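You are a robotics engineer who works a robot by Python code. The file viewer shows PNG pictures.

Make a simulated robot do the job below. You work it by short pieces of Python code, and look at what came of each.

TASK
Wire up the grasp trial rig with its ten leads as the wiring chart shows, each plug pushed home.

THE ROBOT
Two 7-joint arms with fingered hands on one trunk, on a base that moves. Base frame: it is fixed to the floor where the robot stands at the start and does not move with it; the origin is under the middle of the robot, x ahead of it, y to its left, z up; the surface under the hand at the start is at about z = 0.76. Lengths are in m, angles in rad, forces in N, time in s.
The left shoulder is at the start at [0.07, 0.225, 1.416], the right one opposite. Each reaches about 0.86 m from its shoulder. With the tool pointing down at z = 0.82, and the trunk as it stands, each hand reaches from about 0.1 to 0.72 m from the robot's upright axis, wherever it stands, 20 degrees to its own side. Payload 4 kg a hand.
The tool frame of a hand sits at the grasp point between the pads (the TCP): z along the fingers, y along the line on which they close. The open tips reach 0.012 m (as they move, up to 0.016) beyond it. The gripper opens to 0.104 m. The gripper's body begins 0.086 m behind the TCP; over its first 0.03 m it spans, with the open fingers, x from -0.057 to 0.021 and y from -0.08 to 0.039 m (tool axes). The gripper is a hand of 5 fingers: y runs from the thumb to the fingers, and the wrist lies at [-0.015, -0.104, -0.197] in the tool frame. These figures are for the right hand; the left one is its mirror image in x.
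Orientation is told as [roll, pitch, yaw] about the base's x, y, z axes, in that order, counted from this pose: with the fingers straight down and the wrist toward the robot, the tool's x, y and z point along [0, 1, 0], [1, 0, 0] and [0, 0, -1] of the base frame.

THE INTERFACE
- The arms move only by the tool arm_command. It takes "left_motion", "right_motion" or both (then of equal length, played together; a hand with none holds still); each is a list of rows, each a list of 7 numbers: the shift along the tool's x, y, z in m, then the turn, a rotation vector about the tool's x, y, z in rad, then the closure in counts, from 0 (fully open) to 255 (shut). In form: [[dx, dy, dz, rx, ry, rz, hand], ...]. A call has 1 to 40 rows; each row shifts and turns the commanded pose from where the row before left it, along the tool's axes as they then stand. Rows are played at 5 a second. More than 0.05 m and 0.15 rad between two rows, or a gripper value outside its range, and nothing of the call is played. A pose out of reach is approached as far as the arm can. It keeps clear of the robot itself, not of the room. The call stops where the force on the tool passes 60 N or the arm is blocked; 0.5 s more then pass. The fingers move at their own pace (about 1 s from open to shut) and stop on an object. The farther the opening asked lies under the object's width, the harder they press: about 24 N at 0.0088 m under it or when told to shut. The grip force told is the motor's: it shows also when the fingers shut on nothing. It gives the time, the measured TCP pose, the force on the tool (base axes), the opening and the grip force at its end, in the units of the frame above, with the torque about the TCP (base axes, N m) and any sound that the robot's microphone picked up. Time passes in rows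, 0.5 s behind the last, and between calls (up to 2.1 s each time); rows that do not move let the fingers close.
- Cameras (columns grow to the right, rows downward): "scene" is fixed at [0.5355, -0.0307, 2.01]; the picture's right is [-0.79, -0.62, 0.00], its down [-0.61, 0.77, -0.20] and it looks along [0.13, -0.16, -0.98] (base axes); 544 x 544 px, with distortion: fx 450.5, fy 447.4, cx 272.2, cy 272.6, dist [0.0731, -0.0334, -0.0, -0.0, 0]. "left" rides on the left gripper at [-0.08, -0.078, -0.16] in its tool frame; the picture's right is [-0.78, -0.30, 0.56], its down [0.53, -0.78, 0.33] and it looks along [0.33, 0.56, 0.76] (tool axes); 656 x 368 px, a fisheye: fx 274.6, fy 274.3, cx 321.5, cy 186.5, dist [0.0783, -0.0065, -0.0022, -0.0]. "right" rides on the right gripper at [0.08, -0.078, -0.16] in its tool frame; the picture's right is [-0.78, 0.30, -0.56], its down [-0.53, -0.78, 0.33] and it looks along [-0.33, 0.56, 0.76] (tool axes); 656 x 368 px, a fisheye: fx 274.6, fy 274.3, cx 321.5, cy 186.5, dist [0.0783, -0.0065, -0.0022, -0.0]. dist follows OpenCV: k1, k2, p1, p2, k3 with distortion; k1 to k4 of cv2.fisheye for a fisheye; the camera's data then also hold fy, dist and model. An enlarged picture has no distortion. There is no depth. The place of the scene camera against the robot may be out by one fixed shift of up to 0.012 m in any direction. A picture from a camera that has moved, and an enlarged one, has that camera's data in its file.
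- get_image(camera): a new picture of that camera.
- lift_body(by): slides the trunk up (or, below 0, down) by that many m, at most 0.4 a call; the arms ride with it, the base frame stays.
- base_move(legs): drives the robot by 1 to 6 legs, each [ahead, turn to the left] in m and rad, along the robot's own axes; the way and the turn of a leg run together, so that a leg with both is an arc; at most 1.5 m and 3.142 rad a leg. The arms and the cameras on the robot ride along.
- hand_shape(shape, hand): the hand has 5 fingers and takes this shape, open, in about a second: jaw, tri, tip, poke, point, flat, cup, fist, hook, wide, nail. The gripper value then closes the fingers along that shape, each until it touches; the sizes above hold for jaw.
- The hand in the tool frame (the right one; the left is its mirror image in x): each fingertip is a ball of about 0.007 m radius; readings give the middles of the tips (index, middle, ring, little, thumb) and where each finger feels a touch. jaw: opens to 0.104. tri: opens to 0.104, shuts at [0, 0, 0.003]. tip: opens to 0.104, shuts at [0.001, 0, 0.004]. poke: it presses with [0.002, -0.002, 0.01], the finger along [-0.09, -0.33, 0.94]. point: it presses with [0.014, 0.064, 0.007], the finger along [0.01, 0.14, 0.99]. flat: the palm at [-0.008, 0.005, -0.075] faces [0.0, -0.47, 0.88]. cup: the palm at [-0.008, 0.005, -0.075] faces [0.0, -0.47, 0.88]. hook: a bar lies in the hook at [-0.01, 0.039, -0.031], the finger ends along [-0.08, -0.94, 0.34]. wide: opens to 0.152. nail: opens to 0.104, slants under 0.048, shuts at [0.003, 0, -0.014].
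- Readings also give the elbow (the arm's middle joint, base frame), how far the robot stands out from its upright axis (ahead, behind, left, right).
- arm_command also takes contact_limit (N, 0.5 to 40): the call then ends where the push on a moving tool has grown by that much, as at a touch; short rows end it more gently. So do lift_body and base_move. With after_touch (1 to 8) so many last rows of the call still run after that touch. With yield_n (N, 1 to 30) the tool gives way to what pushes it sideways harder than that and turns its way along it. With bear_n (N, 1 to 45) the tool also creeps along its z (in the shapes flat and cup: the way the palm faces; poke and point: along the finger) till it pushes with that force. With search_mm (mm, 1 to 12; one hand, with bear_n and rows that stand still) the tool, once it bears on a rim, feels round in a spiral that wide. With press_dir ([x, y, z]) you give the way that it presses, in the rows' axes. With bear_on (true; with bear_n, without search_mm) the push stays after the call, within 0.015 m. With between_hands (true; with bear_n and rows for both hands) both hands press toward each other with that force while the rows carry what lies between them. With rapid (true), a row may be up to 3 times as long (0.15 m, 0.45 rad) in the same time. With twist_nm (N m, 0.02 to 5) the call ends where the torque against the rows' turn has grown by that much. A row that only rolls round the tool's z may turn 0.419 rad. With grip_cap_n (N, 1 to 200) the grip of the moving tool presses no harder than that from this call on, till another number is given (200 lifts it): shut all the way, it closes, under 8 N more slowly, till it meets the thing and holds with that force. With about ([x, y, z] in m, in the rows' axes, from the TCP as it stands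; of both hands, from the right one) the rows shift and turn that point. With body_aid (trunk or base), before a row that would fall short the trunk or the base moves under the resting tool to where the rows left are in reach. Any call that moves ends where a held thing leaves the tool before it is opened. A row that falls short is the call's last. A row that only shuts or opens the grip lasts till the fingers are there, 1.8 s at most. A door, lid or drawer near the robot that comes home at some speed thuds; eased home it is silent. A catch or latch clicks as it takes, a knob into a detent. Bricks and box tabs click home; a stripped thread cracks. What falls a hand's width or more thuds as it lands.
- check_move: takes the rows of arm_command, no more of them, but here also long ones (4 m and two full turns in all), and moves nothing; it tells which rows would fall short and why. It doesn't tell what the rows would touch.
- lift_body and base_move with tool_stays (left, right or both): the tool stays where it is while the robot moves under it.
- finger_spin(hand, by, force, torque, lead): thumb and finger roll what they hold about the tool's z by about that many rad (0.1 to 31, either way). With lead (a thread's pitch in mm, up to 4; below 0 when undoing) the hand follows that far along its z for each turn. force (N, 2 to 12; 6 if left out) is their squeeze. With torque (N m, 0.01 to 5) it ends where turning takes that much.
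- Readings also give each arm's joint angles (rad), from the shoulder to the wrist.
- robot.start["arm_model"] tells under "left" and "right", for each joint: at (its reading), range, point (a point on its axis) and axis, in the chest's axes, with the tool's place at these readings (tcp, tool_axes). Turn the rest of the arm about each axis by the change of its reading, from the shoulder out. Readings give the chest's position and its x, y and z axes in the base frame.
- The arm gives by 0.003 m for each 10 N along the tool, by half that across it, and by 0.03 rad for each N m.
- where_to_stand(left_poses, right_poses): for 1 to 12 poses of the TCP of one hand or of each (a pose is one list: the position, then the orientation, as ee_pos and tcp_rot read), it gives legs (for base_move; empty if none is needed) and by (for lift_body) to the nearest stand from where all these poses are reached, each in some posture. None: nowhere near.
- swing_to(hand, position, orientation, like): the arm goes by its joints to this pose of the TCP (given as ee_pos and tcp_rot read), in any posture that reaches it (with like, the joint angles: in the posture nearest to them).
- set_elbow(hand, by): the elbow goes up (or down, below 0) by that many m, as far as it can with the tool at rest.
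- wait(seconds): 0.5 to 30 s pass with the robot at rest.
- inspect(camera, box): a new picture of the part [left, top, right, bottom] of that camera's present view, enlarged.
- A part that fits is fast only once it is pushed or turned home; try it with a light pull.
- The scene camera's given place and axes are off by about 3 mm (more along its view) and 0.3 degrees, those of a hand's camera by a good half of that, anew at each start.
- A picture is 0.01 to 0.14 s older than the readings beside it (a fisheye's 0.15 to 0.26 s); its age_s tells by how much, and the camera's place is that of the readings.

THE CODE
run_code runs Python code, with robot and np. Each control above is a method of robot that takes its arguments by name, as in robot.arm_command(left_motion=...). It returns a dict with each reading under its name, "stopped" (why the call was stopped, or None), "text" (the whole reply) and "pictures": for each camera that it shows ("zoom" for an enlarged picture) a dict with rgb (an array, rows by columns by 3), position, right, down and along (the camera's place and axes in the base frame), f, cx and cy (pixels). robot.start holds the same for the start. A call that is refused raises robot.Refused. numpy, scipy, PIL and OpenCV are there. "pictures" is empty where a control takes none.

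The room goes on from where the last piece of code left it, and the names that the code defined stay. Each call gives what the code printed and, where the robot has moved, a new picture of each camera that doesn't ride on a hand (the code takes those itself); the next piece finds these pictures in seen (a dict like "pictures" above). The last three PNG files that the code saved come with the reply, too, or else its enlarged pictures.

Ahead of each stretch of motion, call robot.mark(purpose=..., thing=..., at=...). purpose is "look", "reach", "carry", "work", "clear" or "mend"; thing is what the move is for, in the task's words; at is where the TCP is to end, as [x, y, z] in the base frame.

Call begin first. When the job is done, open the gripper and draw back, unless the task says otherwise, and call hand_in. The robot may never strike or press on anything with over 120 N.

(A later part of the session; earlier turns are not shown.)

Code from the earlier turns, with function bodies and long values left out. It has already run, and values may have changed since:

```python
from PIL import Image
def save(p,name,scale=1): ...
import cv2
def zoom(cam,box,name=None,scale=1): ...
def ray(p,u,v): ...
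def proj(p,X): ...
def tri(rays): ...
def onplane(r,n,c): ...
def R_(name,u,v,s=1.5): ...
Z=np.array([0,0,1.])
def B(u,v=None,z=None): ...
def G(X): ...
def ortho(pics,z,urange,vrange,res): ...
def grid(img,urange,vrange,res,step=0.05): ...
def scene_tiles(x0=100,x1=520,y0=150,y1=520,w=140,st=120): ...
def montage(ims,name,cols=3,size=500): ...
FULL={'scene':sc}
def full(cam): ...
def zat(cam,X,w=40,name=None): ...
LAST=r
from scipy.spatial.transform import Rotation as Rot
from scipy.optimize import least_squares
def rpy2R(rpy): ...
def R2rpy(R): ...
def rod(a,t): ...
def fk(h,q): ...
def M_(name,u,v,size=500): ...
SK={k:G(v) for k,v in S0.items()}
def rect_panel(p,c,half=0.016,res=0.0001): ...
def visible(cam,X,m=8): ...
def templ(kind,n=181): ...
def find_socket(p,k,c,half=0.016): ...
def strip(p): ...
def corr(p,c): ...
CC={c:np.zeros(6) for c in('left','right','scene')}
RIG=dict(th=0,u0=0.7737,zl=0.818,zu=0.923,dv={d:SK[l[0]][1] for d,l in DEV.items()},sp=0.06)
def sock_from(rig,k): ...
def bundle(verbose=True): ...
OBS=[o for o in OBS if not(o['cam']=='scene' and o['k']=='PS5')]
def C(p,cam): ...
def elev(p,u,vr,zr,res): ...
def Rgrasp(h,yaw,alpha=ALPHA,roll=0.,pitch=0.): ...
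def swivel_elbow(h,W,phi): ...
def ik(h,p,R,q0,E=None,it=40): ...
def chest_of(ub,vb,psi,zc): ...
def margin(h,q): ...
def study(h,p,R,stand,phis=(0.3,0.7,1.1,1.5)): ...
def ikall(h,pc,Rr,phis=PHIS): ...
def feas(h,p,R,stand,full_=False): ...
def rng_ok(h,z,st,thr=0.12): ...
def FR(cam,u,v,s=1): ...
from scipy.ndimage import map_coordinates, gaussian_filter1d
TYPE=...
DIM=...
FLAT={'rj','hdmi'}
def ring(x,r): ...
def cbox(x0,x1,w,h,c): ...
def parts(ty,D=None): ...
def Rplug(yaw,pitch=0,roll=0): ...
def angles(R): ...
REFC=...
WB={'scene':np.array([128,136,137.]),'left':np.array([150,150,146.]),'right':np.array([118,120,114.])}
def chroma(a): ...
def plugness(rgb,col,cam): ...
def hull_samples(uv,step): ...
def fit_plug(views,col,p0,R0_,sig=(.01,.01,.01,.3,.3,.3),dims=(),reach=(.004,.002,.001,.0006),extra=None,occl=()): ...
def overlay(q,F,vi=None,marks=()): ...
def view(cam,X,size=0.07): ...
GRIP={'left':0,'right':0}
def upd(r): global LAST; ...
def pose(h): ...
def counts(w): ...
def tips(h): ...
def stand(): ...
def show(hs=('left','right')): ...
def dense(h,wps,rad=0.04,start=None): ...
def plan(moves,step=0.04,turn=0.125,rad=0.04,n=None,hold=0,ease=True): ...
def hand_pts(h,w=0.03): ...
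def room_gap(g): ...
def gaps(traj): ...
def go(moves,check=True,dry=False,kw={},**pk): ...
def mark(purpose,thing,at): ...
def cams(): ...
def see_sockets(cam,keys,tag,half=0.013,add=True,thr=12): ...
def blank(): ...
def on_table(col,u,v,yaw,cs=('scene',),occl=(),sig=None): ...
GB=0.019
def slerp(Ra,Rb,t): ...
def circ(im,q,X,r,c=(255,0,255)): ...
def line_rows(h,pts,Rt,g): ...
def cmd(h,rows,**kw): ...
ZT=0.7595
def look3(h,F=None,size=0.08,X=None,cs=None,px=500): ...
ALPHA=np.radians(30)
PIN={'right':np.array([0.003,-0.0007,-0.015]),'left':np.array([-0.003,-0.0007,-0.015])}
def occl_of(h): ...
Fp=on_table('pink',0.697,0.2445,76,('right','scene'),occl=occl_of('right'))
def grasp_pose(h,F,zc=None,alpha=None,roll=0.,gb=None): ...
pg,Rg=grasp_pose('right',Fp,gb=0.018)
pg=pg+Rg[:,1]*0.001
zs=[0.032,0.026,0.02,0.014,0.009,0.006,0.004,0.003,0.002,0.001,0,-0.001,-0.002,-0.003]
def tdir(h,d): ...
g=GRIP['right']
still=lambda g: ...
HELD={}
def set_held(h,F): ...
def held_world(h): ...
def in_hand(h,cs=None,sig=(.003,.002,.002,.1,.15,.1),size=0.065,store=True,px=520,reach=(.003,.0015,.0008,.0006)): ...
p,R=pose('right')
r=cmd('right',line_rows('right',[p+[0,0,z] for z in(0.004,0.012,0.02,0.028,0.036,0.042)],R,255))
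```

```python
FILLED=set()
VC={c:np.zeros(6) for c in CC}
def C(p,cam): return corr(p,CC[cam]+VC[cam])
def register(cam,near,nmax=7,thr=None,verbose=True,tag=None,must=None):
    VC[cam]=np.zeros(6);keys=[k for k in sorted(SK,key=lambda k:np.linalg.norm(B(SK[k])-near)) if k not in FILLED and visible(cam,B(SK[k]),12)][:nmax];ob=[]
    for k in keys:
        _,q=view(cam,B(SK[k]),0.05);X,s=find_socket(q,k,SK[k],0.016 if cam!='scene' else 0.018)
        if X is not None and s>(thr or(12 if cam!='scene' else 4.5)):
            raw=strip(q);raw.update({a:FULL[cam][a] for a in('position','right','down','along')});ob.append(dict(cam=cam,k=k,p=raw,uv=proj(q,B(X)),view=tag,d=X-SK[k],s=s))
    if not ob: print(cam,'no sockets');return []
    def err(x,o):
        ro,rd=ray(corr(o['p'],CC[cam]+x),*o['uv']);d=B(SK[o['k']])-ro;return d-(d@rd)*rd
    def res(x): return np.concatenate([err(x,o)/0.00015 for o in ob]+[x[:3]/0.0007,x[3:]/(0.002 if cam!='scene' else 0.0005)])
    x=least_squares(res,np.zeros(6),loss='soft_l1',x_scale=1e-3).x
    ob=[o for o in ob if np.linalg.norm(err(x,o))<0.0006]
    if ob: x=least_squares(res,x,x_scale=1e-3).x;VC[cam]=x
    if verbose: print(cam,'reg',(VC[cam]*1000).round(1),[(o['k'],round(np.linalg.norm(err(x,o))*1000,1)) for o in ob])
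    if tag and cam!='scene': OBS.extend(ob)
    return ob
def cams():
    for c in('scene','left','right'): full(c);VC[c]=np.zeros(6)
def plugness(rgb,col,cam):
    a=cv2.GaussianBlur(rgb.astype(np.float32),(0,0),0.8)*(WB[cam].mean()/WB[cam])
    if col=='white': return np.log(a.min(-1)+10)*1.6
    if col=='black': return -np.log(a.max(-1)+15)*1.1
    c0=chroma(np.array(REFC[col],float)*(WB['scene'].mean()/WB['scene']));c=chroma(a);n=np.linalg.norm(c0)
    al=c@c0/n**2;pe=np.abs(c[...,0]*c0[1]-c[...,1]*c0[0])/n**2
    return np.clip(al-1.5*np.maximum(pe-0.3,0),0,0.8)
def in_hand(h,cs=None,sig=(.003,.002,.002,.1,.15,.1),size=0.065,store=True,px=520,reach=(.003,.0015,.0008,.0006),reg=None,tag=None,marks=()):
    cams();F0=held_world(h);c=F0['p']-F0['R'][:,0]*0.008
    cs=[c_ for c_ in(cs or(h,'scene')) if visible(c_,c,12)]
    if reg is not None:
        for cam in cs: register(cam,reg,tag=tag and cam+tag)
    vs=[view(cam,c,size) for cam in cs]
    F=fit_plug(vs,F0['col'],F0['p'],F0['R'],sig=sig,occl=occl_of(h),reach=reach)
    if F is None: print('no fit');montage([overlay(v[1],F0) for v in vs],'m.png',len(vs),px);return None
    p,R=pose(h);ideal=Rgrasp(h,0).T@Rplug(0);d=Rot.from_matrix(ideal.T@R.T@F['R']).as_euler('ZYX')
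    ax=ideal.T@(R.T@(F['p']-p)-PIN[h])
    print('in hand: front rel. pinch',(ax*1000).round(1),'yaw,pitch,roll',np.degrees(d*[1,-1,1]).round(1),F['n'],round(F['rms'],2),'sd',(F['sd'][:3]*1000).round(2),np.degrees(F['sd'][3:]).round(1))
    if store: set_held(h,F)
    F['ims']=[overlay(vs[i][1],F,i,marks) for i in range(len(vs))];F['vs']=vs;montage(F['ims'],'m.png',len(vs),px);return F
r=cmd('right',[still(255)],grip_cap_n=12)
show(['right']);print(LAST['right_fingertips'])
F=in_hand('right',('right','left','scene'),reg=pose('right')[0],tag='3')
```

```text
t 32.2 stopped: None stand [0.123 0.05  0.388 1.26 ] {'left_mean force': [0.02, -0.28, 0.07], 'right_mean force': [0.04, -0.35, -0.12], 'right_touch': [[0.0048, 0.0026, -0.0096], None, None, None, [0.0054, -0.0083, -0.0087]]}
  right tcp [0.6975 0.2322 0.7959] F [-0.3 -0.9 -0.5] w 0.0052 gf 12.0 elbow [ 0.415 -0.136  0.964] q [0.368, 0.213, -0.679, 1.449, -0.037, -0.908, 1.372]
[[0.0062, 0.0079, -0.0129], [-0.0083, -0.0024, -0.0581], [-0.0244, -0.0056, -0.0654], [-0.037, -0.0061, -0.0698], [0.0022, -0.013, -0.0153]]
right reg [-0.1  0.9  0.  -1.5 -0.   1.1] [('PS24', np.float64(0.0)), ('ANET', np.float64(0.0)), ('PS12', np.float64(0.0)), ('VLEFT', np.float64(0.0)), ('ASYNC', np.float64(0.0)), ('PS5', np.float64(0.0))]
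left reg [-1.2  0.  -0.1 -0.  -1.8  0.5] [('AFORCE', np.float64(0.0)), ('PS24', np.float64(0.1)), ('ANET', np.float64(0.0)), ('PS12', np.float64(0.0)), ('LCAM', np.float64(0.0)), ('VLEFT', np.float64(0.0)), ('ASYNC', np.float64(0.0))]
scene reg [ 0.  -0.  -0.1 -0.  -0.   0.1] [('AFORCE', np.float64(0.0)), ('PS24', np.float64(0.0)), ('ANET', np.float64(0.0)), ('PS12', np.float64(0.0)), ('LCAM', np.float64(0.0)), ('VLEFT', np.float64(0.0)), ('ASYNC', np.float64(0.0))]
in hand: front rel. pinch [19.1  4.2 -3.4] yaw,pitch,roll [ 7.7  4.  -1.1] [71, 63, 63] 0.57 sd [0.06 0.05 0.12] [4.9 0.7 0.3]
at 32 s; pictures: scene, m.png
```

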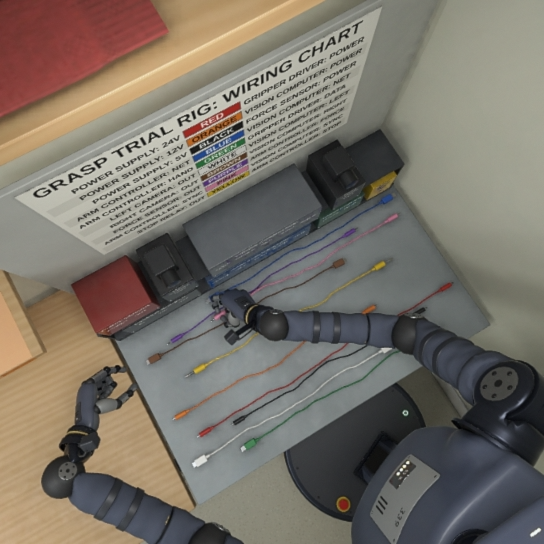

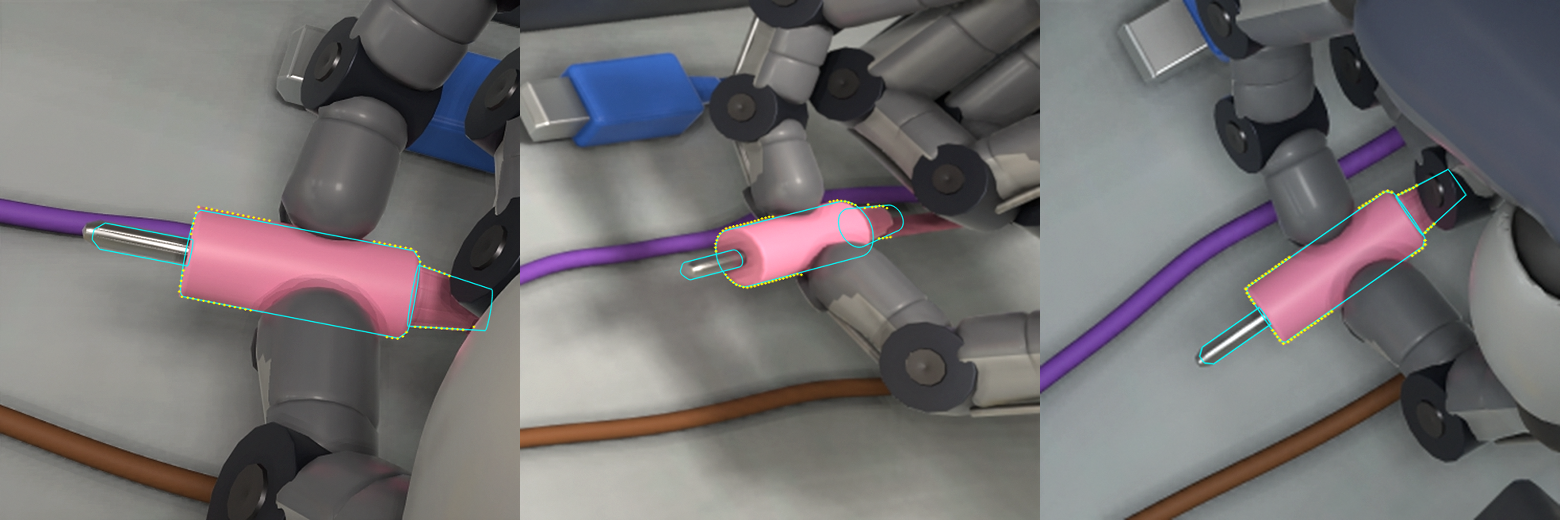

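```python
def fit_plug(views,col,p0,R0_,sig=(.01,.01,.01,.3,.3,.3),dims=(),reach=(.004,.002,.001,.0006),extra=None,occl=(),vsig=0.0004,pts=()):
    ty=TYPE[col];D0=dict(DIM[ty]);maps=[plugness(p['rgb'],col,c) for c,p in views];nv=len(views);nd=len(dims)
    def get(x):
        D=dict(D0)
        for i,k in enumerate(dims): D[k]=D0[k]+x[6+i]
        if ty not in FLAT: D['h']=D['w']
        Rn=R0_@Rot.from_rotvec(x[3:6]).as_matrix();piv=np.array([-.015,0,0])
        return p0+R0_@(x[:3]+piv)-Rn@piv,Rn,D
    nu=lambda x,vi:x[6+nd+3*vi:9+nd+3*vi]
    x=np.zeros(6+nd+3*nv);sig=np.array(sig);PPM=[]
    for cam,q in views:
        dd=p0-q['position'];PPM.append(np.mean([np.linalg.norm(proj(q,p0+e*1e-3)-proj(q,p0))*1e3 for e in np.linalg.svd(dd[None])[2][1:]]))
    for rc in reach:
        p,R,D=get(x);PP=[a@R.T+p for a in parts(ty,D)];M=[]
        for vi,(cam,q) in enumerate(views):
            ppm=PPM[vi];uvs=[proj(q,a)+nu(x,vi)[:2]*ppm for a in PP];HS=[hull_samples(u_,ppm*0.0006) for u_ in uvs];H,W=maps[vi].shape
            ax=uvs[1][40:].mean(0)-uvs[1][:40].mean(0);ax/=np.linalg.norm(ax)
            for j in(0,1):
                for i0,i1,t,n in HS[j][0]:
                    s=uvs[j][i0]*(1-t)+uvs[j][i1]*t
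                    if not(4<s[0]<W-5 and 4<s[1]<H-5): continue
                    if any(cv2.pointPolygonTest(HS[k][1].astype(np.float32),tuple(map(float,s)),True)>-ppm*0.0004 for k in range(3) if k!=j): continue
                    X3=PP[j][i0]*(1-t)+PP[j][i1]*t;d3=X3-q['position'];l3=np.linalg.norm(d3);d3=d3/l3
                    if j==1 and abs(n@ax)>0.6: continue
                    if any(np.linalg.norm(np.cross(c-q['position'],d3))<r and (c-q['position'])@d3<l3+0.002 for c,r in occl): continue
                    k=max(rc*ppm,3);ts=np.arange(-k-3,k+3.01,0.25);pr=map_coordinates(maps[vi],[s[1]+ts*n[1],s[0]+ts*n[0]],order=1,mode='nearest')
                    sg=max(1.0,ppm*0.00015)*4;g=-gaussian_filter1d(pr,sg,order=1)*sg*2.5
                    sc_=np.where(abs(ts)<=k,g*np.exp(-0.5*(ts/k)**2),-1);i=sc_.argmax()
                    if g[i]>0.13 and abs(ts[i])<k-0.3: M.append((vi,j,i0,i1,t,n,s+ts[i]*n,ppm))
        if len(M)<8: return None
        groups={}
        for m in M: groups.setdefault((m[0],m[1]),[]).append(m)
        GA={k:[np.array([m[i] for m in g]) for i in range(2,8)] for k,g in groups.items()}
        def res(x):
            p,R,D=get(x);PP=[a@R.T+p for a in parts(ty,D)];r=[]
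            for (vi,j),(i0,i1,t,n,tg,ppm) in GA.items():
                u_=proj(views[vi][1],PP[j])+nu(x,vi)[:2]*PPM[vi];s=u_[i0]*(1-t[:,None])+u_[i1]*t[:,None]
                e=(((s-tg)*n).sum(1)/ppm+nu(x,vi)[2])/(max(rc/8,0.00008)*(1 if PPM[vi]>7000 and views[vi][0]!='scene' else 1.5))
                r.append(np.sign(e)*np.sqrt(np.log1p(e*e))*0.6)
            r.append(x[:6]/sig);r.append(x[6:6+nd]/0.003);r.append((x[6+nd:].reshape(-1,3)/[vsig,vsig,0.0002]).ravel())
            for vi,loc,uv in pts: r.append((proj(views[vi][1],p+R@loc)+nu(x,vi)[:2]*PPM[vi]-uv)/PPM[vi]/0.0001)
            if extra: r.append(extra(p,R))
            return np.concatenate(r)
        s_=least_squares(res,x,x_scale=np.r_[[1e-3]*3,[.05]*3,[1e-3]*(nd+3*nv)],max_nfev=25);x=s_.x
    p,R,D=get(x);cov=np.linalg.inv(s_.jac.T@s_.jac)
    return dict(p=p,R=R,D=D,n=[sum(m[0]==i for m in M) for i in range(nv)],rms=float(np.sqrt(np.mean(s_.fun[:len(M)]**2))),sd=np.sqrt(np.diag(cov))[:6],M=M,col=col,nu=x[6+nd:].reshape(-1,3),ppm=PPM)
def overlay(q,F,vi=None,marks=()):
    im=q['rgb'].copy();g=min(2.0,150/max(np.percentile(im,80),1));im=np.clip(im*max(g,1),0,255).astype(np.uint8)
    if F is not None:
        sh=F['nu'][vi][:2]*F['ppm'][vi] if vi is not None and 'nu' in F else 0
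        for a in parts(TYPE[F['col']],F['D']):
            H=cv2.convexHull((proj(q,a@F['R'].T+F['p'])+sh).astype(np.float32));cv2.polylines(im,[np.round(H*16).astype(np.int32)],True,(0,255,255),1,cv2.LINE_AA,4)
        for m in F.get('M',[]):
            if m[0]==vi: cv2.circle(im,tuple(np.round(m[6]*16).astype(int)),16,(255,255,0),-1,cv2.LINE_AA,4)
    for X in marks: cv2.drawMarker(im,tuple(np.round(proj(q,X)).astype(int)),(255,0,255),cv2.MARKER_CROSS,12,1)
    return im
vv=bundle()
F=in_hand('right',('right','left','scene'),reg=pose('right')[0]);print(F['nu']*1000)
CAMAX=np.array([[-0.78,0.30,-0.56],[-0.53,-0.78,0.33],[-0.33,0.56,0.76]])
def hand_pts(h,w=0.012):
    s=1 if h=='right' else -1;y=min(w,0.05)/2+0.007
    P_=[([.003,y,-.015],.007),([.003,-y,-.015],.007),([.005,y+.016,-.022],.009),([.007,y+.032,-.036],.01),([.008,.033,-.08],.014),([-.008,.04,-.045],.01),([-.008,.012,-.04],.009),([-.028,.035,-.052],.01),([-.026,.008,-.047],.009),([-.046,.025,-.06],.01),([-.042,.005,-.055],.009),([-.045,.01,-.09],.014),
        ([.002,-y-.02,-.027],.011),([0,-y-.025,-.055],.013),([0,-.045,-.08],.022),([0,-.03,-.12],.028),([-.035,-.03,-.12],.025),([-.015,-.07,-.15],.036),([-.015,-.104,-.197],.05),([.04,-.08,-.17],.009)]
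    cc=np.array([0.0846,-0.0858,-0.1706])
    P_+=[(cc+np.array([a,b,c])@CAMAX,.003) for a in(-.009,0,.009) for b in(-.009,0,.009) for c in(-.009,.009) if a or b]
    return [(np.array(a)*[s,1,1],r) for a,r in P_]
def NRM(): return B(np.cos(RIG['th']),np.sin(RIG['th']),0)
def insert_pose(h,k,gap,roll=0.):
    H=HELD[h];ty=TYPE[H['col']];n=NRM()
    if ty in FLAT: R=Rplug(RIG['th'])@H['R'].T
    else:
        Rn=Rgrasp(h,RIG['th'],ALPHA,roll);a=Rn@H['R'][:,0];c=np.cross(a,n);R=rod(c/np.linalg.norm(c),np.arcsin(np.linalg.norm(c)))@Rn
    return B(SK[k])-n*(DIM[ty]['pl']+gap)-R@H['p'],R
for roll in(0,.2,.3,.45):
    p,R=insert_pose('right','ASYNC',-0.013,roll);print(roll,gaps({'right':[(p,R,225)]}),feas('right',p,R,stand(),True))
```

```text
rms 0.37847718545529074 {'th': np.float64(0.0094), 'u0': np.float64(0.7736), 'zl': np.float64(0.8186), 'zu': np.float64(0.9237), 'sp': np.float64(0.06), 'dv': {'PS': 0.2898, 'A': -0.0604, 'V': -0.0804, 'G': -0.2205, 'F': 0.3798, 'L': 0.2748, 'R': -0.1955, 'S': -0.3226}}
sd [0.001  0.0009 0.0007 0.0006 0.0001 0.0005]
{'left': array([ 0.0011,  0.0017,  0.001 , -0.0022, -0.0019, -0.    ]), 'right': array([ 0.0007, -0.0009, -0.0019,  0.0028,  0.0002, -0.0004]), 'scene': array([ 0.0003, -0.0046,  0.0084, -0.0028, -0.0015,  0.0054])}
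[]
right reg [-0.1  0.6  0.  -1.   0.2  0.8] [('PS24', np.float64(0.0)), ('ANET', np.float64(0.0)), ('PS12', np.float64(0.0)), ('VLEFT', np.float64(0.0)), ('ASYNC', np.float64(0.0)), ('PS5', np.float64(0.1))]
left reg [-0.7 -0.  -0.  -0.  -1.2  0.4] [('AFORCE', np.float64(0.0)), ('PS24', np.float64(0.0)), ('ANET', np.float64(0.0)), ('PS12', np.float64(0.0)), ('LCAM', np.float64(0.0)), ('VLEFT', np.float64(0.0)), ('ASYNC', np.float64(0.0))]
scene reg [ 0.  -0.  -0.  -0.  -0.   0.1] [('AFORCE', np.float64(0.0)), ('PS24', np.float64(0.0)), ('ANET', np.float64(0.0)), ('PS12', np.float64(0.0)), ('LCAM', np.float64(0.0)), ('VLEFT', np.float64(0.0)), ('ASYNC', np.float64(0.0))]
in hand: front rel. pinch [18.8  4.3 -2.1] yaw,pitch,roll [ 8.7  7.3 -1.7] [83, 72, 77] 0.39 sd [0.26 0.26 0.53] [4.5 0.5 0.2]
[[ 0.0298 -0.088   0.1625]
 [ 0.0666 -0.0471  0.2745]
 [-0.0518  0.1425  0.1388]]
0 {('right', 'rig'): (-0.0029, 0, 25)} (np.float64(0.19500158883171567), {'q': array([ 0.556 , -0.0961, -0.3166,  1.0259, -0.6795, -1.79  ,  2.4904]), 'phi': np.float64(0.09999999999999987), 'E': array([ 0.4332, -0.0252,  0.9919]), 'L': np.float64(0.5773484818022879)})
0.2 {('right', 'rig'): (0.0093, 0, 12)} (np.float64(0.2289587233342183), {'q': array([ 0.509 ,  0.0055, -0.3558,  1.2024, -0.4312, -1.7782,  2.5268]), 'phi': np.float64(0.19999999999999984), 'E': array([ 0.4345, -0.06  ,  0.9813]), 'L': np.float64(0.5505291165097951)})
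0.3 {('right', 'rig'): (0.0093, 0, 12)} (np.float64(0.2570874823443332), {'q': array([ 0.4791,  0.0316, -0.3269,  1.2746, -0.3506, -1.75  ,  2.5272]), 'phi': np.float64(0.19999999999999984), 'E': array([ 0.4303, -0.0716,  0.9762]), 'L': np.float64(0.5383007173781131)})
0.45 {('right', 'rig'): (0.0093, 0, 12)} (np.float64(0.30837918306576384), {'q': array([ 0.435 ,  0.0676, -0.2778,  1.3654, -0.2251, -1.6988,  2.5277]), 'phi': np.float64(0.19999999999999984), 'E': array([ 0.4235, -0.0883,  0.9696]), 'L': np.float64(0.5219542398367917)})
at 32 s; pictures: m.png
```

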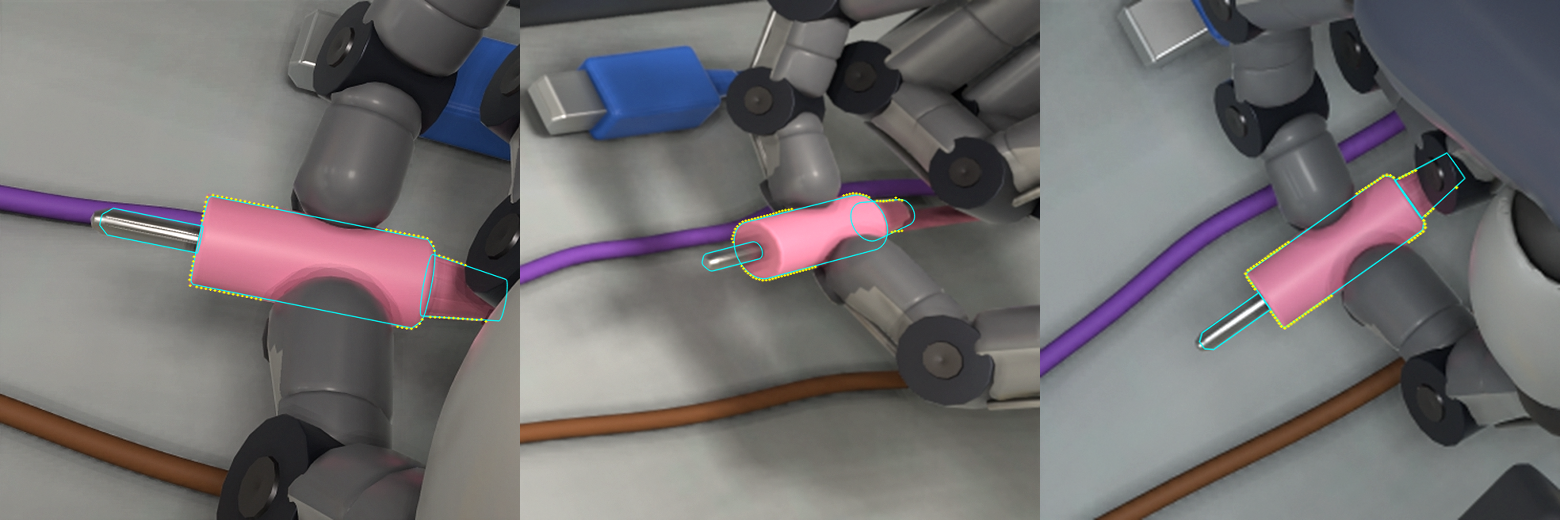

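```python
DIM['jack']['pl']=0.014
def pinch(h): p,R=pose(h);return p+R@PIN[h]
def at_pinch(h,X,R,g=None): return (X-R@PIN[h],R,g)
def report(h,k,F):
    n=NRM();tip=F['p']+F['R'][:,0]*F['D']['pl'];d=G(tip-B(SK[k]));a=angles(F['R'])
    d=np.array([(tip-B(SK[k]))@n,(tip-B(SK[k]))@np.cross(Z,n),d[2]])
    print('tip rel. socket (in,left,up) mm',(d*1000).round(2),'front gap',round((B(SK[k])-F['p'])@n*1000,2),'yaw,pitch,roll deg',np.degrees(a-[RIG['th'],0,0]).round(1));return d
ROLL=0.3
pi_,Ri=insert_pose('right','ASYNC',0.010,ROLL);p,R=pose('right')
mark('carry','pink lead to ARM CONTROLLER: SYNC',pi_)
mv={'right':[at_pinch('right',B(0.685,0.15,0.83),slerp(R,Ri,0.55)),(pi_-NRM()*0.02,Ri),(pi_,Ri)]}
go(mv,step=0.025,turn=0.11,hold=1);show(['right'])
F=in_hand('right',('right','left','scene'),reg=B(SK['ASYNC']),tag='4',size=0.08,marks=[B(SK['ASYNC'])]);report('right','ASYNC',F)
```

```text
rows 19 | every row is in reach
right fingertips at the last pose, as now bent (base frame): [[0.696, -0.231, 0.82], [0.669, -0.215, 0.856], [0.655, -0.203, 0.856], [0.644, -0.195, 0.856], [0.704, -0.212, 0.826]] | {('right', 'rig'): (0.0213, 0, 3)}
t 36.4 stopped: None stand [0.122 0.05  0.388 1.26 ] {'right_touch': [[0.005, 0.003, -0.0089], None, None, None, [0.0057, -0.0081, -0.0106]]}
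  right tcp [0.734  0.0606 0.8093] F [ 0.2 -0.3 -0.1] w 0.0048 gf 12.2 elbow [ 0.415 -0.081  0.966] q [0.417, 0.037, -0.356, 1.372, -0.354, -1.799, 2.546]
right reg [-0.9 -0.2 -0.5 -0.6  0.6  0.4] [('ASYNC', np.float64(0.1)), ('VNET', np.float64(0.0)), ('VPOW', np.float64(0.1))]
left reg [-0.9 -0.1  0.1 -0.5 -1.5 -0.1] [('ASYNC', np.float64(0.0)), ('ANET', np.float64(0.0)), ('AHAND', np.float64(0.0)), ('VNET', np.float64(0.0)), ('VPOW', np.float64(0.1)), ('AFORCE', np.float64(0.1)), ('ASTOP', np.float64(0.0))]
scene reg [-0.  -0.1 -0.1 -0.1  0.  -0. ] [('ANET', np.float64(0.0)), ('AHAND', np.float64(0.0)), ('VNET', np.float64(0.0)), ('VPOW', np.float64(0.1)), ('AFORCE', np.float64(0.0)), ('ASTOP', np.float64(0.0))]
in hand: front rel. pinch [20.2  1.5 -1.2] yaw,pitch,roll [ 3.4 11.  -0.3] [84, 63, 46] 0.37 sd [0.25 0.37 0.43] [5.1 0.5 0.3]
tip rel. socket (in,left,up) mm [-9.81 -3.57  1.44] front gap 23.72 yaw,pitch,roll deg [-6.1  1.8 17. ]
at 36 s; pictures: scene, m.png
```

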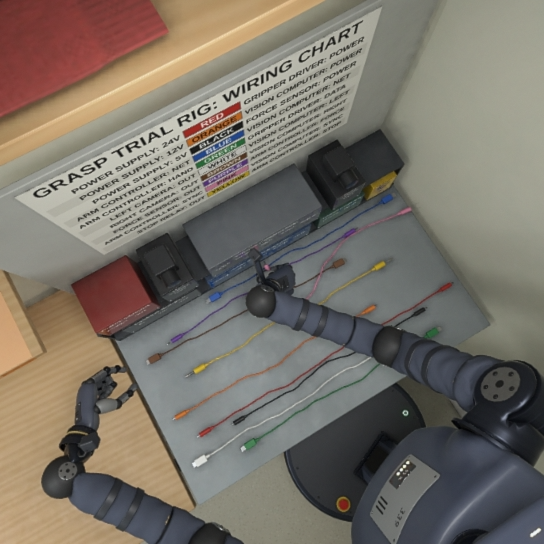

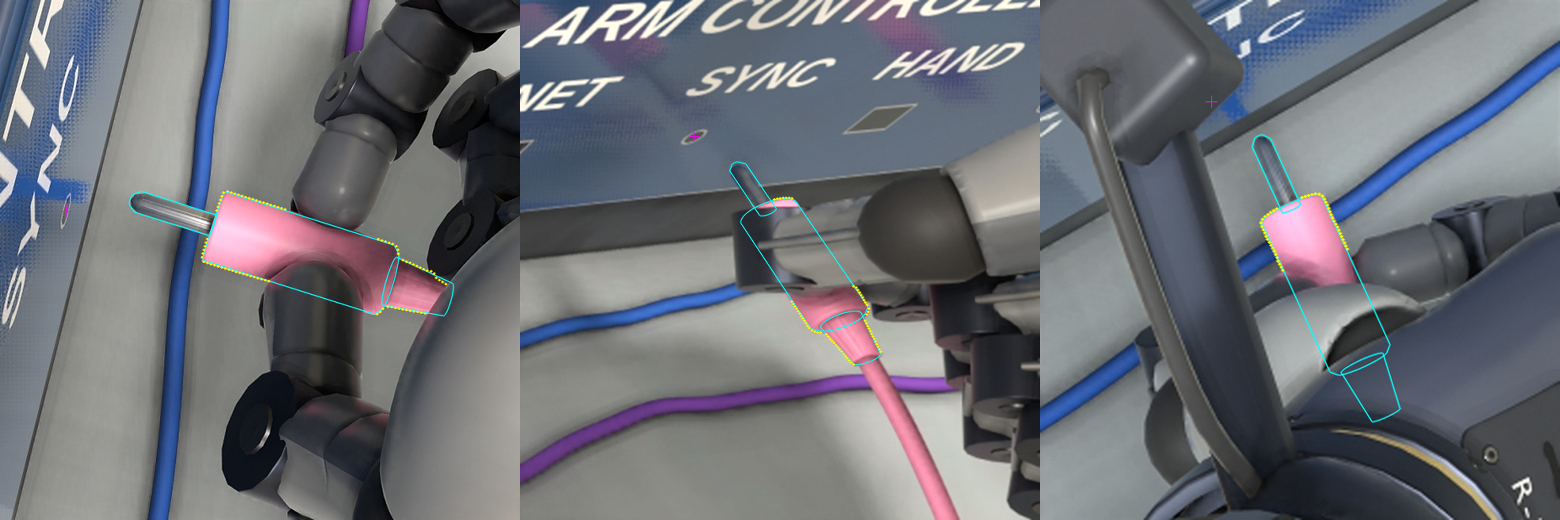

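```python
def approach(h,k,gap,roll,n=4):
    pi_,Ri=insert_pose(h,k,gap,roll);print('gaps at home',gaps({h:[insert_pose(h,k,-DIM[TYPE[HELD[h]['col']]]['pl'],roll)+(225,)]}))
    go({h:[(pi_,Ri)]},check=False,n=n,hold=1)
approach('right','ASYNC',0.003,ROLL);show(['right'])
F=in_hand('right',('right','left','scene'),reg=B(SK['ASYNC']),size=0.07,marks=[B(SK['ASYNC'])]);report('right','ASYNC',F)
```

```text
gaps at home {('right', 'rig'): (0.012, 0, 1)}
t 37.6 stopped: None stand [0.123 0.05  0.388 1.26 ] {'right_touch': [[0.0057, 0.0029, -0.0087], None, None, None, [0.0053, -0.0075, -0.0098]]}
  right tcp [0.74   0.0607 0.8082] F [ 0.2 -0.3 -0.9] w 0.0048 gf 12.3 elbow [ 0.422 -0.087  0.964] q [0.422, 0.065, -0.358, 1.379, -0.307, -1.766, 2.45]
right no sockets
left reg [-0.6 -0.1  0.  -0.2 -1.4  0.1] [('ASYNC', np.float64(0.0)), ('ANET', np.float64(0.0)), ('AHAND', np.float64(0.0)), ('VNET', np.float64(0.0)), ('VPOW', np.float64(0.1)), ('AFORCE', np.float64(0.0))]
scene reg [-0.  -0.1 -0.1 -0.1  0.  -0. ] [('ASYNC', np.float64(0.0)), ('ANET', np.float64(0.1)), ('AHAND', np.float64(0.0)), ('VNET', np.float64(0.0)), ('VPOW', np.float64(0.1)), ('AFORCE', np.float64(0.0)), ('ASTOP', np.float64(0.0))]
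in hand: front rel. pinch [20.2  2.2 -0.6] yaw,pitch,roll [ 3.3 11.4 -0.2] [87, 74, 47] 0.37 sd [0.24 0.36 0.42] [4.8 0.2 0.2]
tip rel. socket (in,left,up) mm [-3.09 -0.04  0.42] front gap 17.09 yaw,pitch,roll deg [-0.6  0.6 17.2]
at 38 s; pictures: scene, m.png
```

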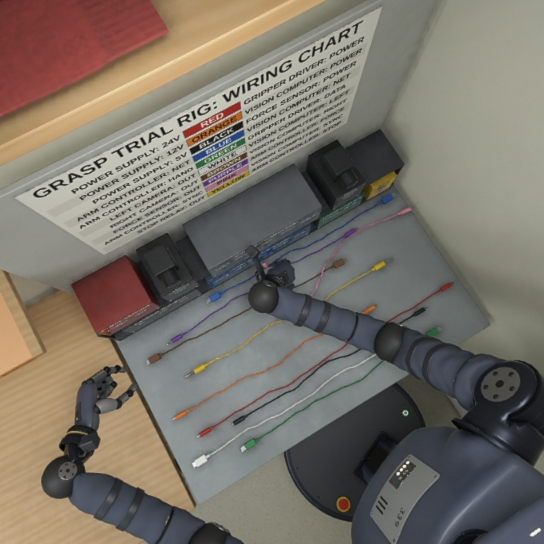

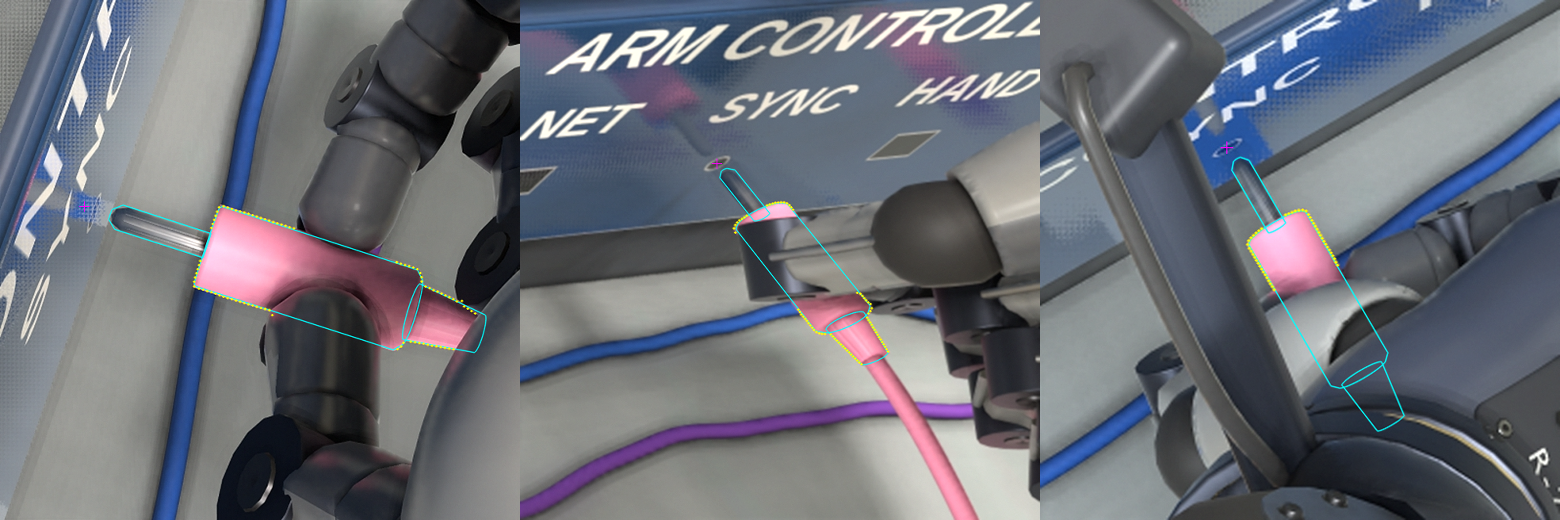

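```python
def push(h,k,F,depth,limit=7,step=0.0015,fix=True):
    n=NRM();p,R=pose(h);tip=F['p']+F['R'][:,0]*F['D']['pl'];e=B(SK[k])-tip;e=(e-(e@n)*n)*(1 if fix else 0)
    ds=np.linspace(0,depth,int(np.ceil(depth/step))+1)[1:]
    r=cmd(h,line_rows(h,[p+e+n*d for d in ds],R,GRIP[h]),contact_limit=limit)
    print('moved',round((pose(h)[0]-p)@n*1000,1),'mm;',[l for l in r['text'].split('\n') if 'sound' in l or 'click' in l or 'heard' in l]);return r
mark('work','pink plug into ARM CONTROLLER: SYNC',pose('right')[0]+NRM()*0.017)
r=push('right','ASYNC',F,0.019);show(['right']);print(r['text'][-300:])
F=in_hand('right',('right','left','scene'),reg=B(SK['ASYNC']),size=0.07,marks=[B(SK['ASYNC'])]);report('right','ASYNC',F)
```

```text
moved 13.1 mm; []
t 40.6 stopped: stopped in row 13 (right hand): the force on the tool changed by as much as was asked; the commanded pose now lies on the row's line, as far along as the tool got stand [0.122 0.05  0.388 1.26 ] {'right_touch': [[0.0048, 0.0029, -0.01], None, None, None, [0.0054, -0.0086, -0.0093]]}
  right tcp [0.753  0.0618 0.8082] F [-1.2  1.   0.4] w 0.0042 gf 12.3 elbow [ 0.426 -0.084  0.973] q [0.454, 0.063, -0.347, 1.33, -0.304, -1.744, 2.44]
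t position: [0.1322, 0.0002, 1.2604]
chest axes: [[1.0, 0.0016, 0.0001], [-0.0016, 1.0, -0.0003], [-0.0001, 0.0003, 1.0]]
stops so far: 1
stopped in row 13 (right hand): the force on the tool changed by as much as was asked; the commanded pose now lies on the row's line, as far along as the tool got
right no sockets
left reg [-0.6 -0.1  0.2 -0.3 -1.8 -0.1] [('ANET', np.float64(0.0)), ('VNET', np.float64(0.0)), ('VPOW', np.float64(0.1)), ('AFORCE', np.float64(0.0))]
scene reg [-0.  -0.1 -0.1 -0.1  0.  -0. ] [('ASYNC', np.float64(0.0)), ('ANET', np.float64(0.0)), ('AHAND', np.float64(0.1)), ('VNET', np.float64(0.1)), ('VPOW', np.float64(0.1)), ('AFORCE', np.float64(0.0)), ('ASTOP', np.float64(0.0))]
in hand: front rel. pinch [19.2  1.7 -0.7] yaw,pitch,roll [ 3.3 12.6 -1.2] [79, 67, 44] 0.32 sd [0.25 0.36 0.41] [5.2 0.3 0.2]
tip rel. socket (in,left,up) mm [8.9  0.48 0.75] front gap 5.09 yaw,pitch,roll deg [-0.9  1.9 16.2]
at 41 s; pictures: scene, m.png
```

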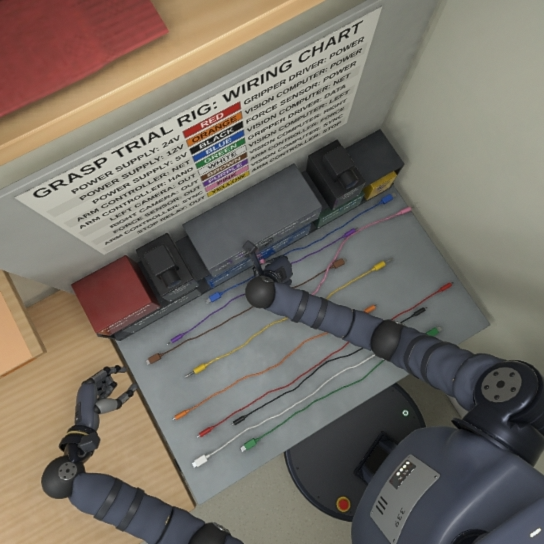

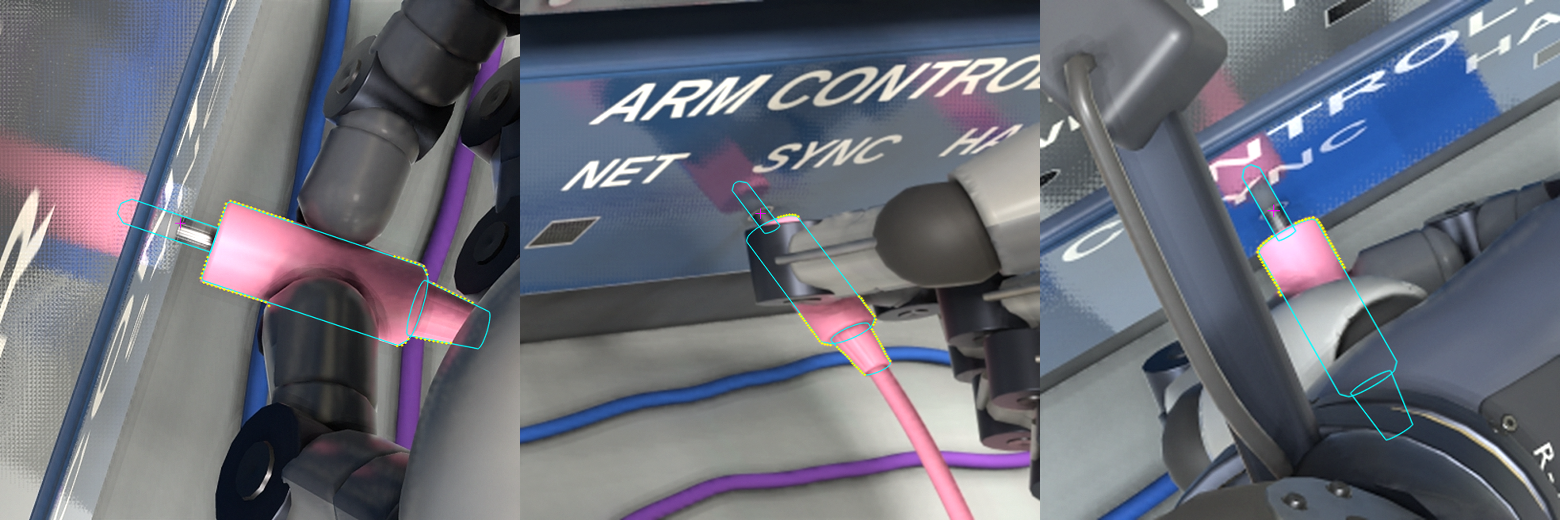

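```python
n=NRM();p,R=pose('right')
r=cmd('right',line_rows('right',[p+n*d for d in np.arange(1,13)*0.0012],R,255),contact_limit=16,grip_cap_n=17)
print('moved',(pose('right')[0]-p)@n);show(['right']);print(r['text'][-500:]);print(LAST['right_fingertips'])
F=in_hand('right',('right','left','scene'),reg=B(SK['ASYNC']),size=0.07,marks=[B(SK['ASYNC'])],sig=(.006,.002,.002,.1,.15,.1),reach=(.005,.003,.0015,.0008,.0006));report('right','ASYNC',F)
```

```text
moved 0.0076915598581530735
t 43.3 stopped: None stand [0.12  0.05  0.388 1.26 ] {'right_touch': [[0.0019, 0.0038, -0.0106], None, None, None, [0.0036, -0.0076, -0.0103]]}
  right tcp [0.7607 0.0631 0.8081] F [-14.9   0.6   2.9] w 0.0041 gf 17.1 elbow [ 0.433 -0.078  0.98 ] q [0.483, 0.059, -0.34, 1.281, -0.298, -1.724, 2.435]
, -, -, -, [0.0036, -0.0076, -0.0103]]
right_joint angles: [0.483, 0.059, -0.34, 1.281, -0.298, -1.724, 2.435]
right_elbow: [0.3721, -0.2355, 0.9796]
right joints allow a turn about the tool's z of: [1.571, -6.283]
trunk travel left (down, up): [-0.756, 0.184]
robot x, y, heading: [0.1327, -0.0004, 0.003]
stands out: [0.707, 0.27, 0.423, 0.308]
chest position: [0.1297, 0.0011, 1.2604]
chest axes: [[1.0, 0.0015, 0.0022], [-0.0015, 1.0, -0.0011], [-0.0022, 0.0011, 1.0]]
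heard: snap
stops so far: 1
[[0.0032, 0.0084, -0.0132], [-0.0084, -0.0016, -0.0592], [-0.0251, -0.0036, -0.0656], [-0.0372, -0.0053, -0.0712], [0.0025, -0.012, -0.0152]]
right no sockets
left reg [ 0.5  0.4  0.5 -2.4  0.   0.2] [('ANET', np.float64(0.0)), ('VNET', np.float64(0.1)), ('VPOW', np.float64(0.1)), ('AFORCE', np.float64(0.1))]
scene reg [-0.  -0.1 -0.1 -0.1  0.  -0. ] [('ANET', np.float64(0.1)), ('AHAND', np.float64(0.1)), ('VNET', np.float64(0.0)), ('VPOW', np.float64(0.1)), ('AFORCE', np.float64(0.0)), ('ASTOP', np.float64(0.0))]
in hand: front rel. pinch [19.  -0.  -0.6] yaw,pitch,roll [ 2.2 11.9 -2.9] [67, 49, 38] 0.4 sd [0.26 0.38 0.46] [4.  0.4 0.2]
tip rel. socket (in,left,up) mm [16.31 -0.27 -0.09] front gap -2.32 yaw,pitch,roll deg [-1.7  0.7 14.4]
at 43 s; pictures: scene, m.png
```

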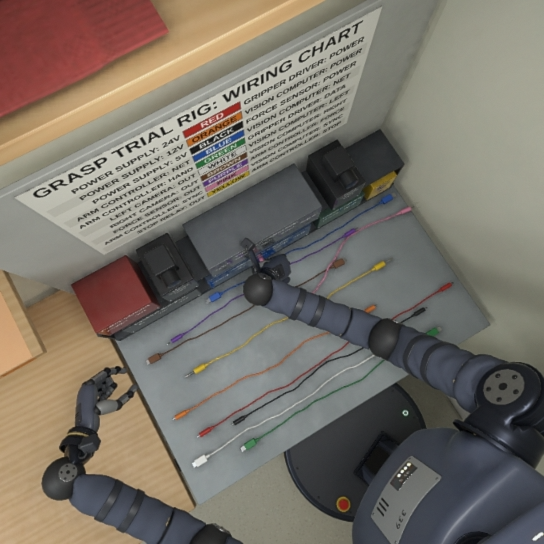

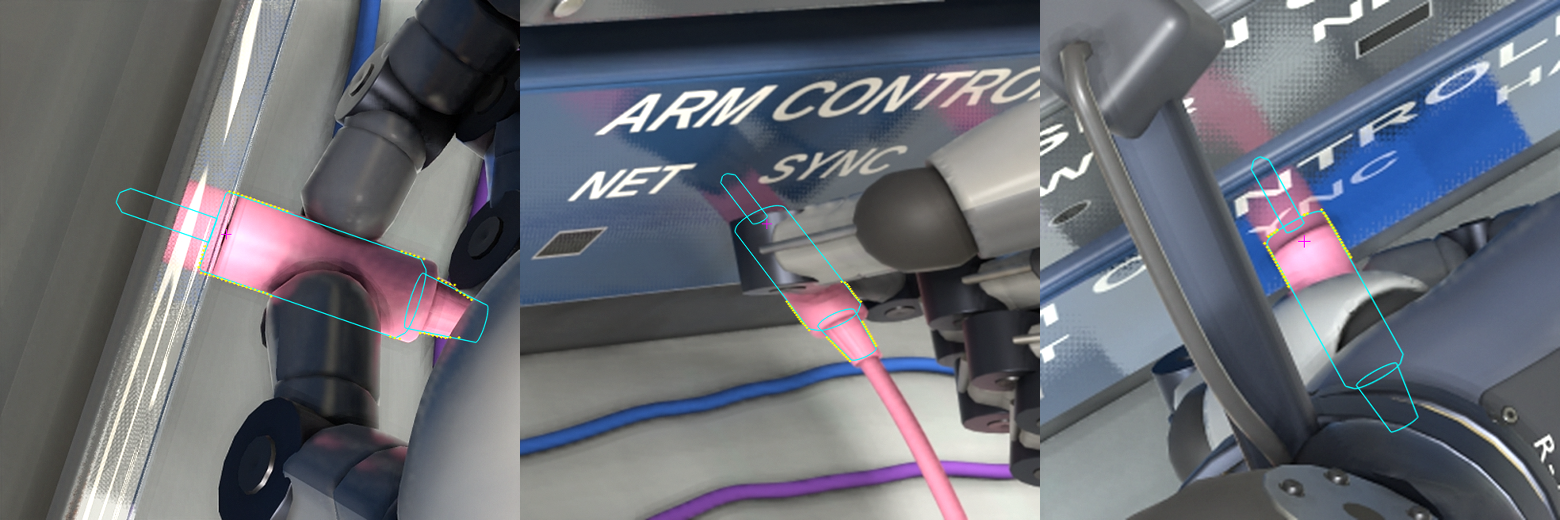

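```python
p,R=pose('right')
r=cmd('right',line_rows('right',[p-n*d for d in(0.003,0.006,0.0085,0.0085,0.0085)],R,255))
print('moved',(pose('right')[0]-p)@n,G(r['right_mean force']));show(['right']);print([l for l in r['text'].split('\n') if 'heard' in l])
cams();q=view('right',B(SK['ASYNC']),0.06)[1];q2=view('scene',B(SK['ASYNC']),0.06)[1]
T=scene_tiles(100,520,170,470)
ur,vr=(0.48,0.84),(-0.42,0.52)
Image.fromarray(grid(ortho([C(t,'scene') for t in T],0.7645,ur,vr,0.0007),ur,vr,0.0007)).save('o.png')
montage([overlay(q,None),overlay(q2,None)],'m.png',2,400)
```

```text
moved -0.0013944139801602752 [-1.5077  1.7398  0.34  ]
t 44.3 stopped: None stand [0.122 0.052 0.388 1.26 ] {'left_mean force': [0.21, -0.2, -0.22], 'right_mean force': [-0.74, 2.18, 0.34], 'right_touch': [[0.0032, 0.0026, -0.0091], None, None, None, [0.005, -0.0077, -0.0102]]}
  right tcp [0.7593 0.0626 0.8089] F [-0.8  1.1  0.7] w 0.0034 gf 16.8 elbow [ 0.43  -0.079  0.976] q [0.473, 0.059, -0.339, 1.302, -0.305, -1.731, 2.435]
[]
at 44 s; pictures: scene, o.png, m.png
```

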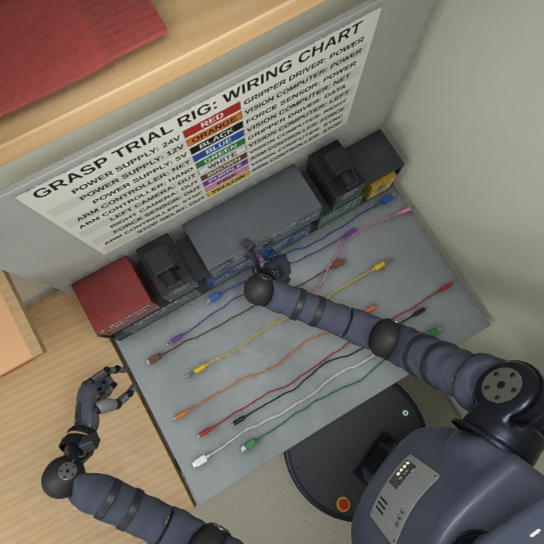

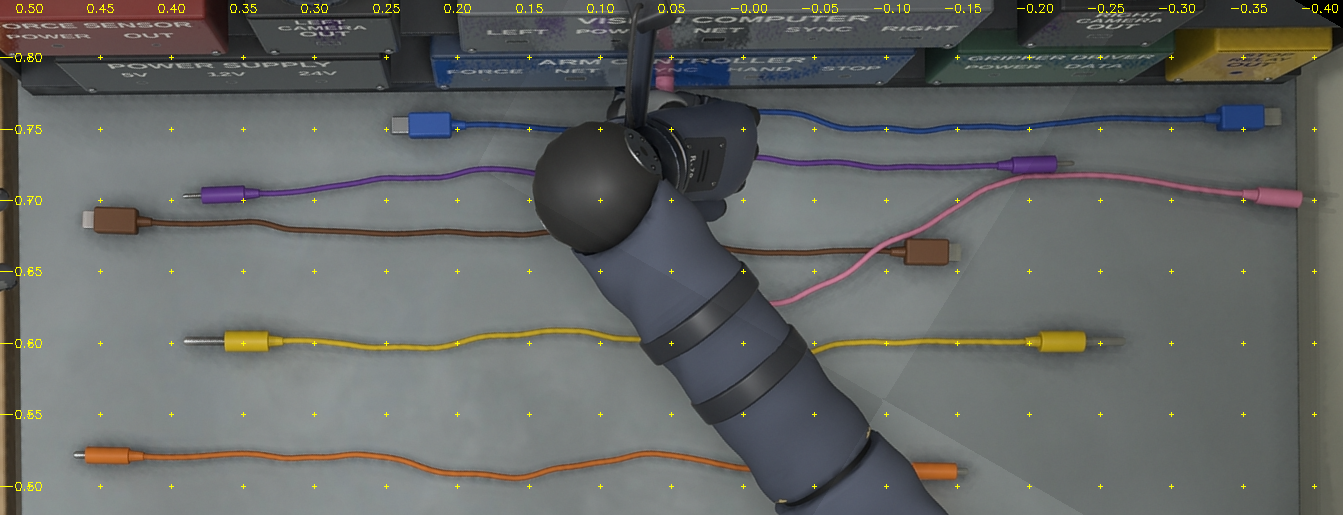

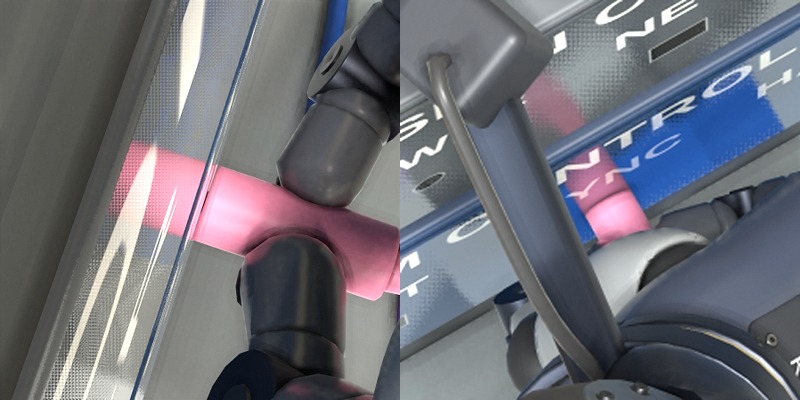

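```python
def heard(r): return [l for l in r['text'].split('\n') if 'heard' in l]
p,R=pose('right')
r=cmd('right',line_rows('right',[p-n*d for d in(0.003,0.006,0.006,0.006)],R,255))
print('moved',(pose('right')[0]-p)@n,G(r['right_mean force']),heard(r));show(['right'])
cams();q=view('right',B(SK['ASYNC']),0.06)[1]
Fb=on_table('blue',0.7523,0.233,90,('scene','left'))
montage([overlay(q,None)]+Fb['ims'],'m.png',3,450)
```

```text
moved -0.002247016760620121 [7.3341 1.6377 1.39  ] []
t 45.2 stopped: None stand [0.123 0.049 0.388 1.262] {'left_mean force': [-0.12, 0.19, -0.11], 'right_mean force': [7.41, -1.25, 1.39], 'right_touch': [[0.0028, 0.0033, -0.0092], None, None, None, [0.0065, -0.0085, -0.0087]]}
  right tcp [0.7571 0.0625 0.8077] F [6.5 2.4 1.6] w 0.0029 gf 17.4 elbow [ 0.427 -0.08   0.973] q [0.459, 0.059, -0.34, 1.323, -0.311, -1.738, 2.435]
blue [0.7522 0.2343 0.7667] [90.9  1.2  2.8] [148, 123] 0.37
at 45 s; pictures: scene, m.png
```

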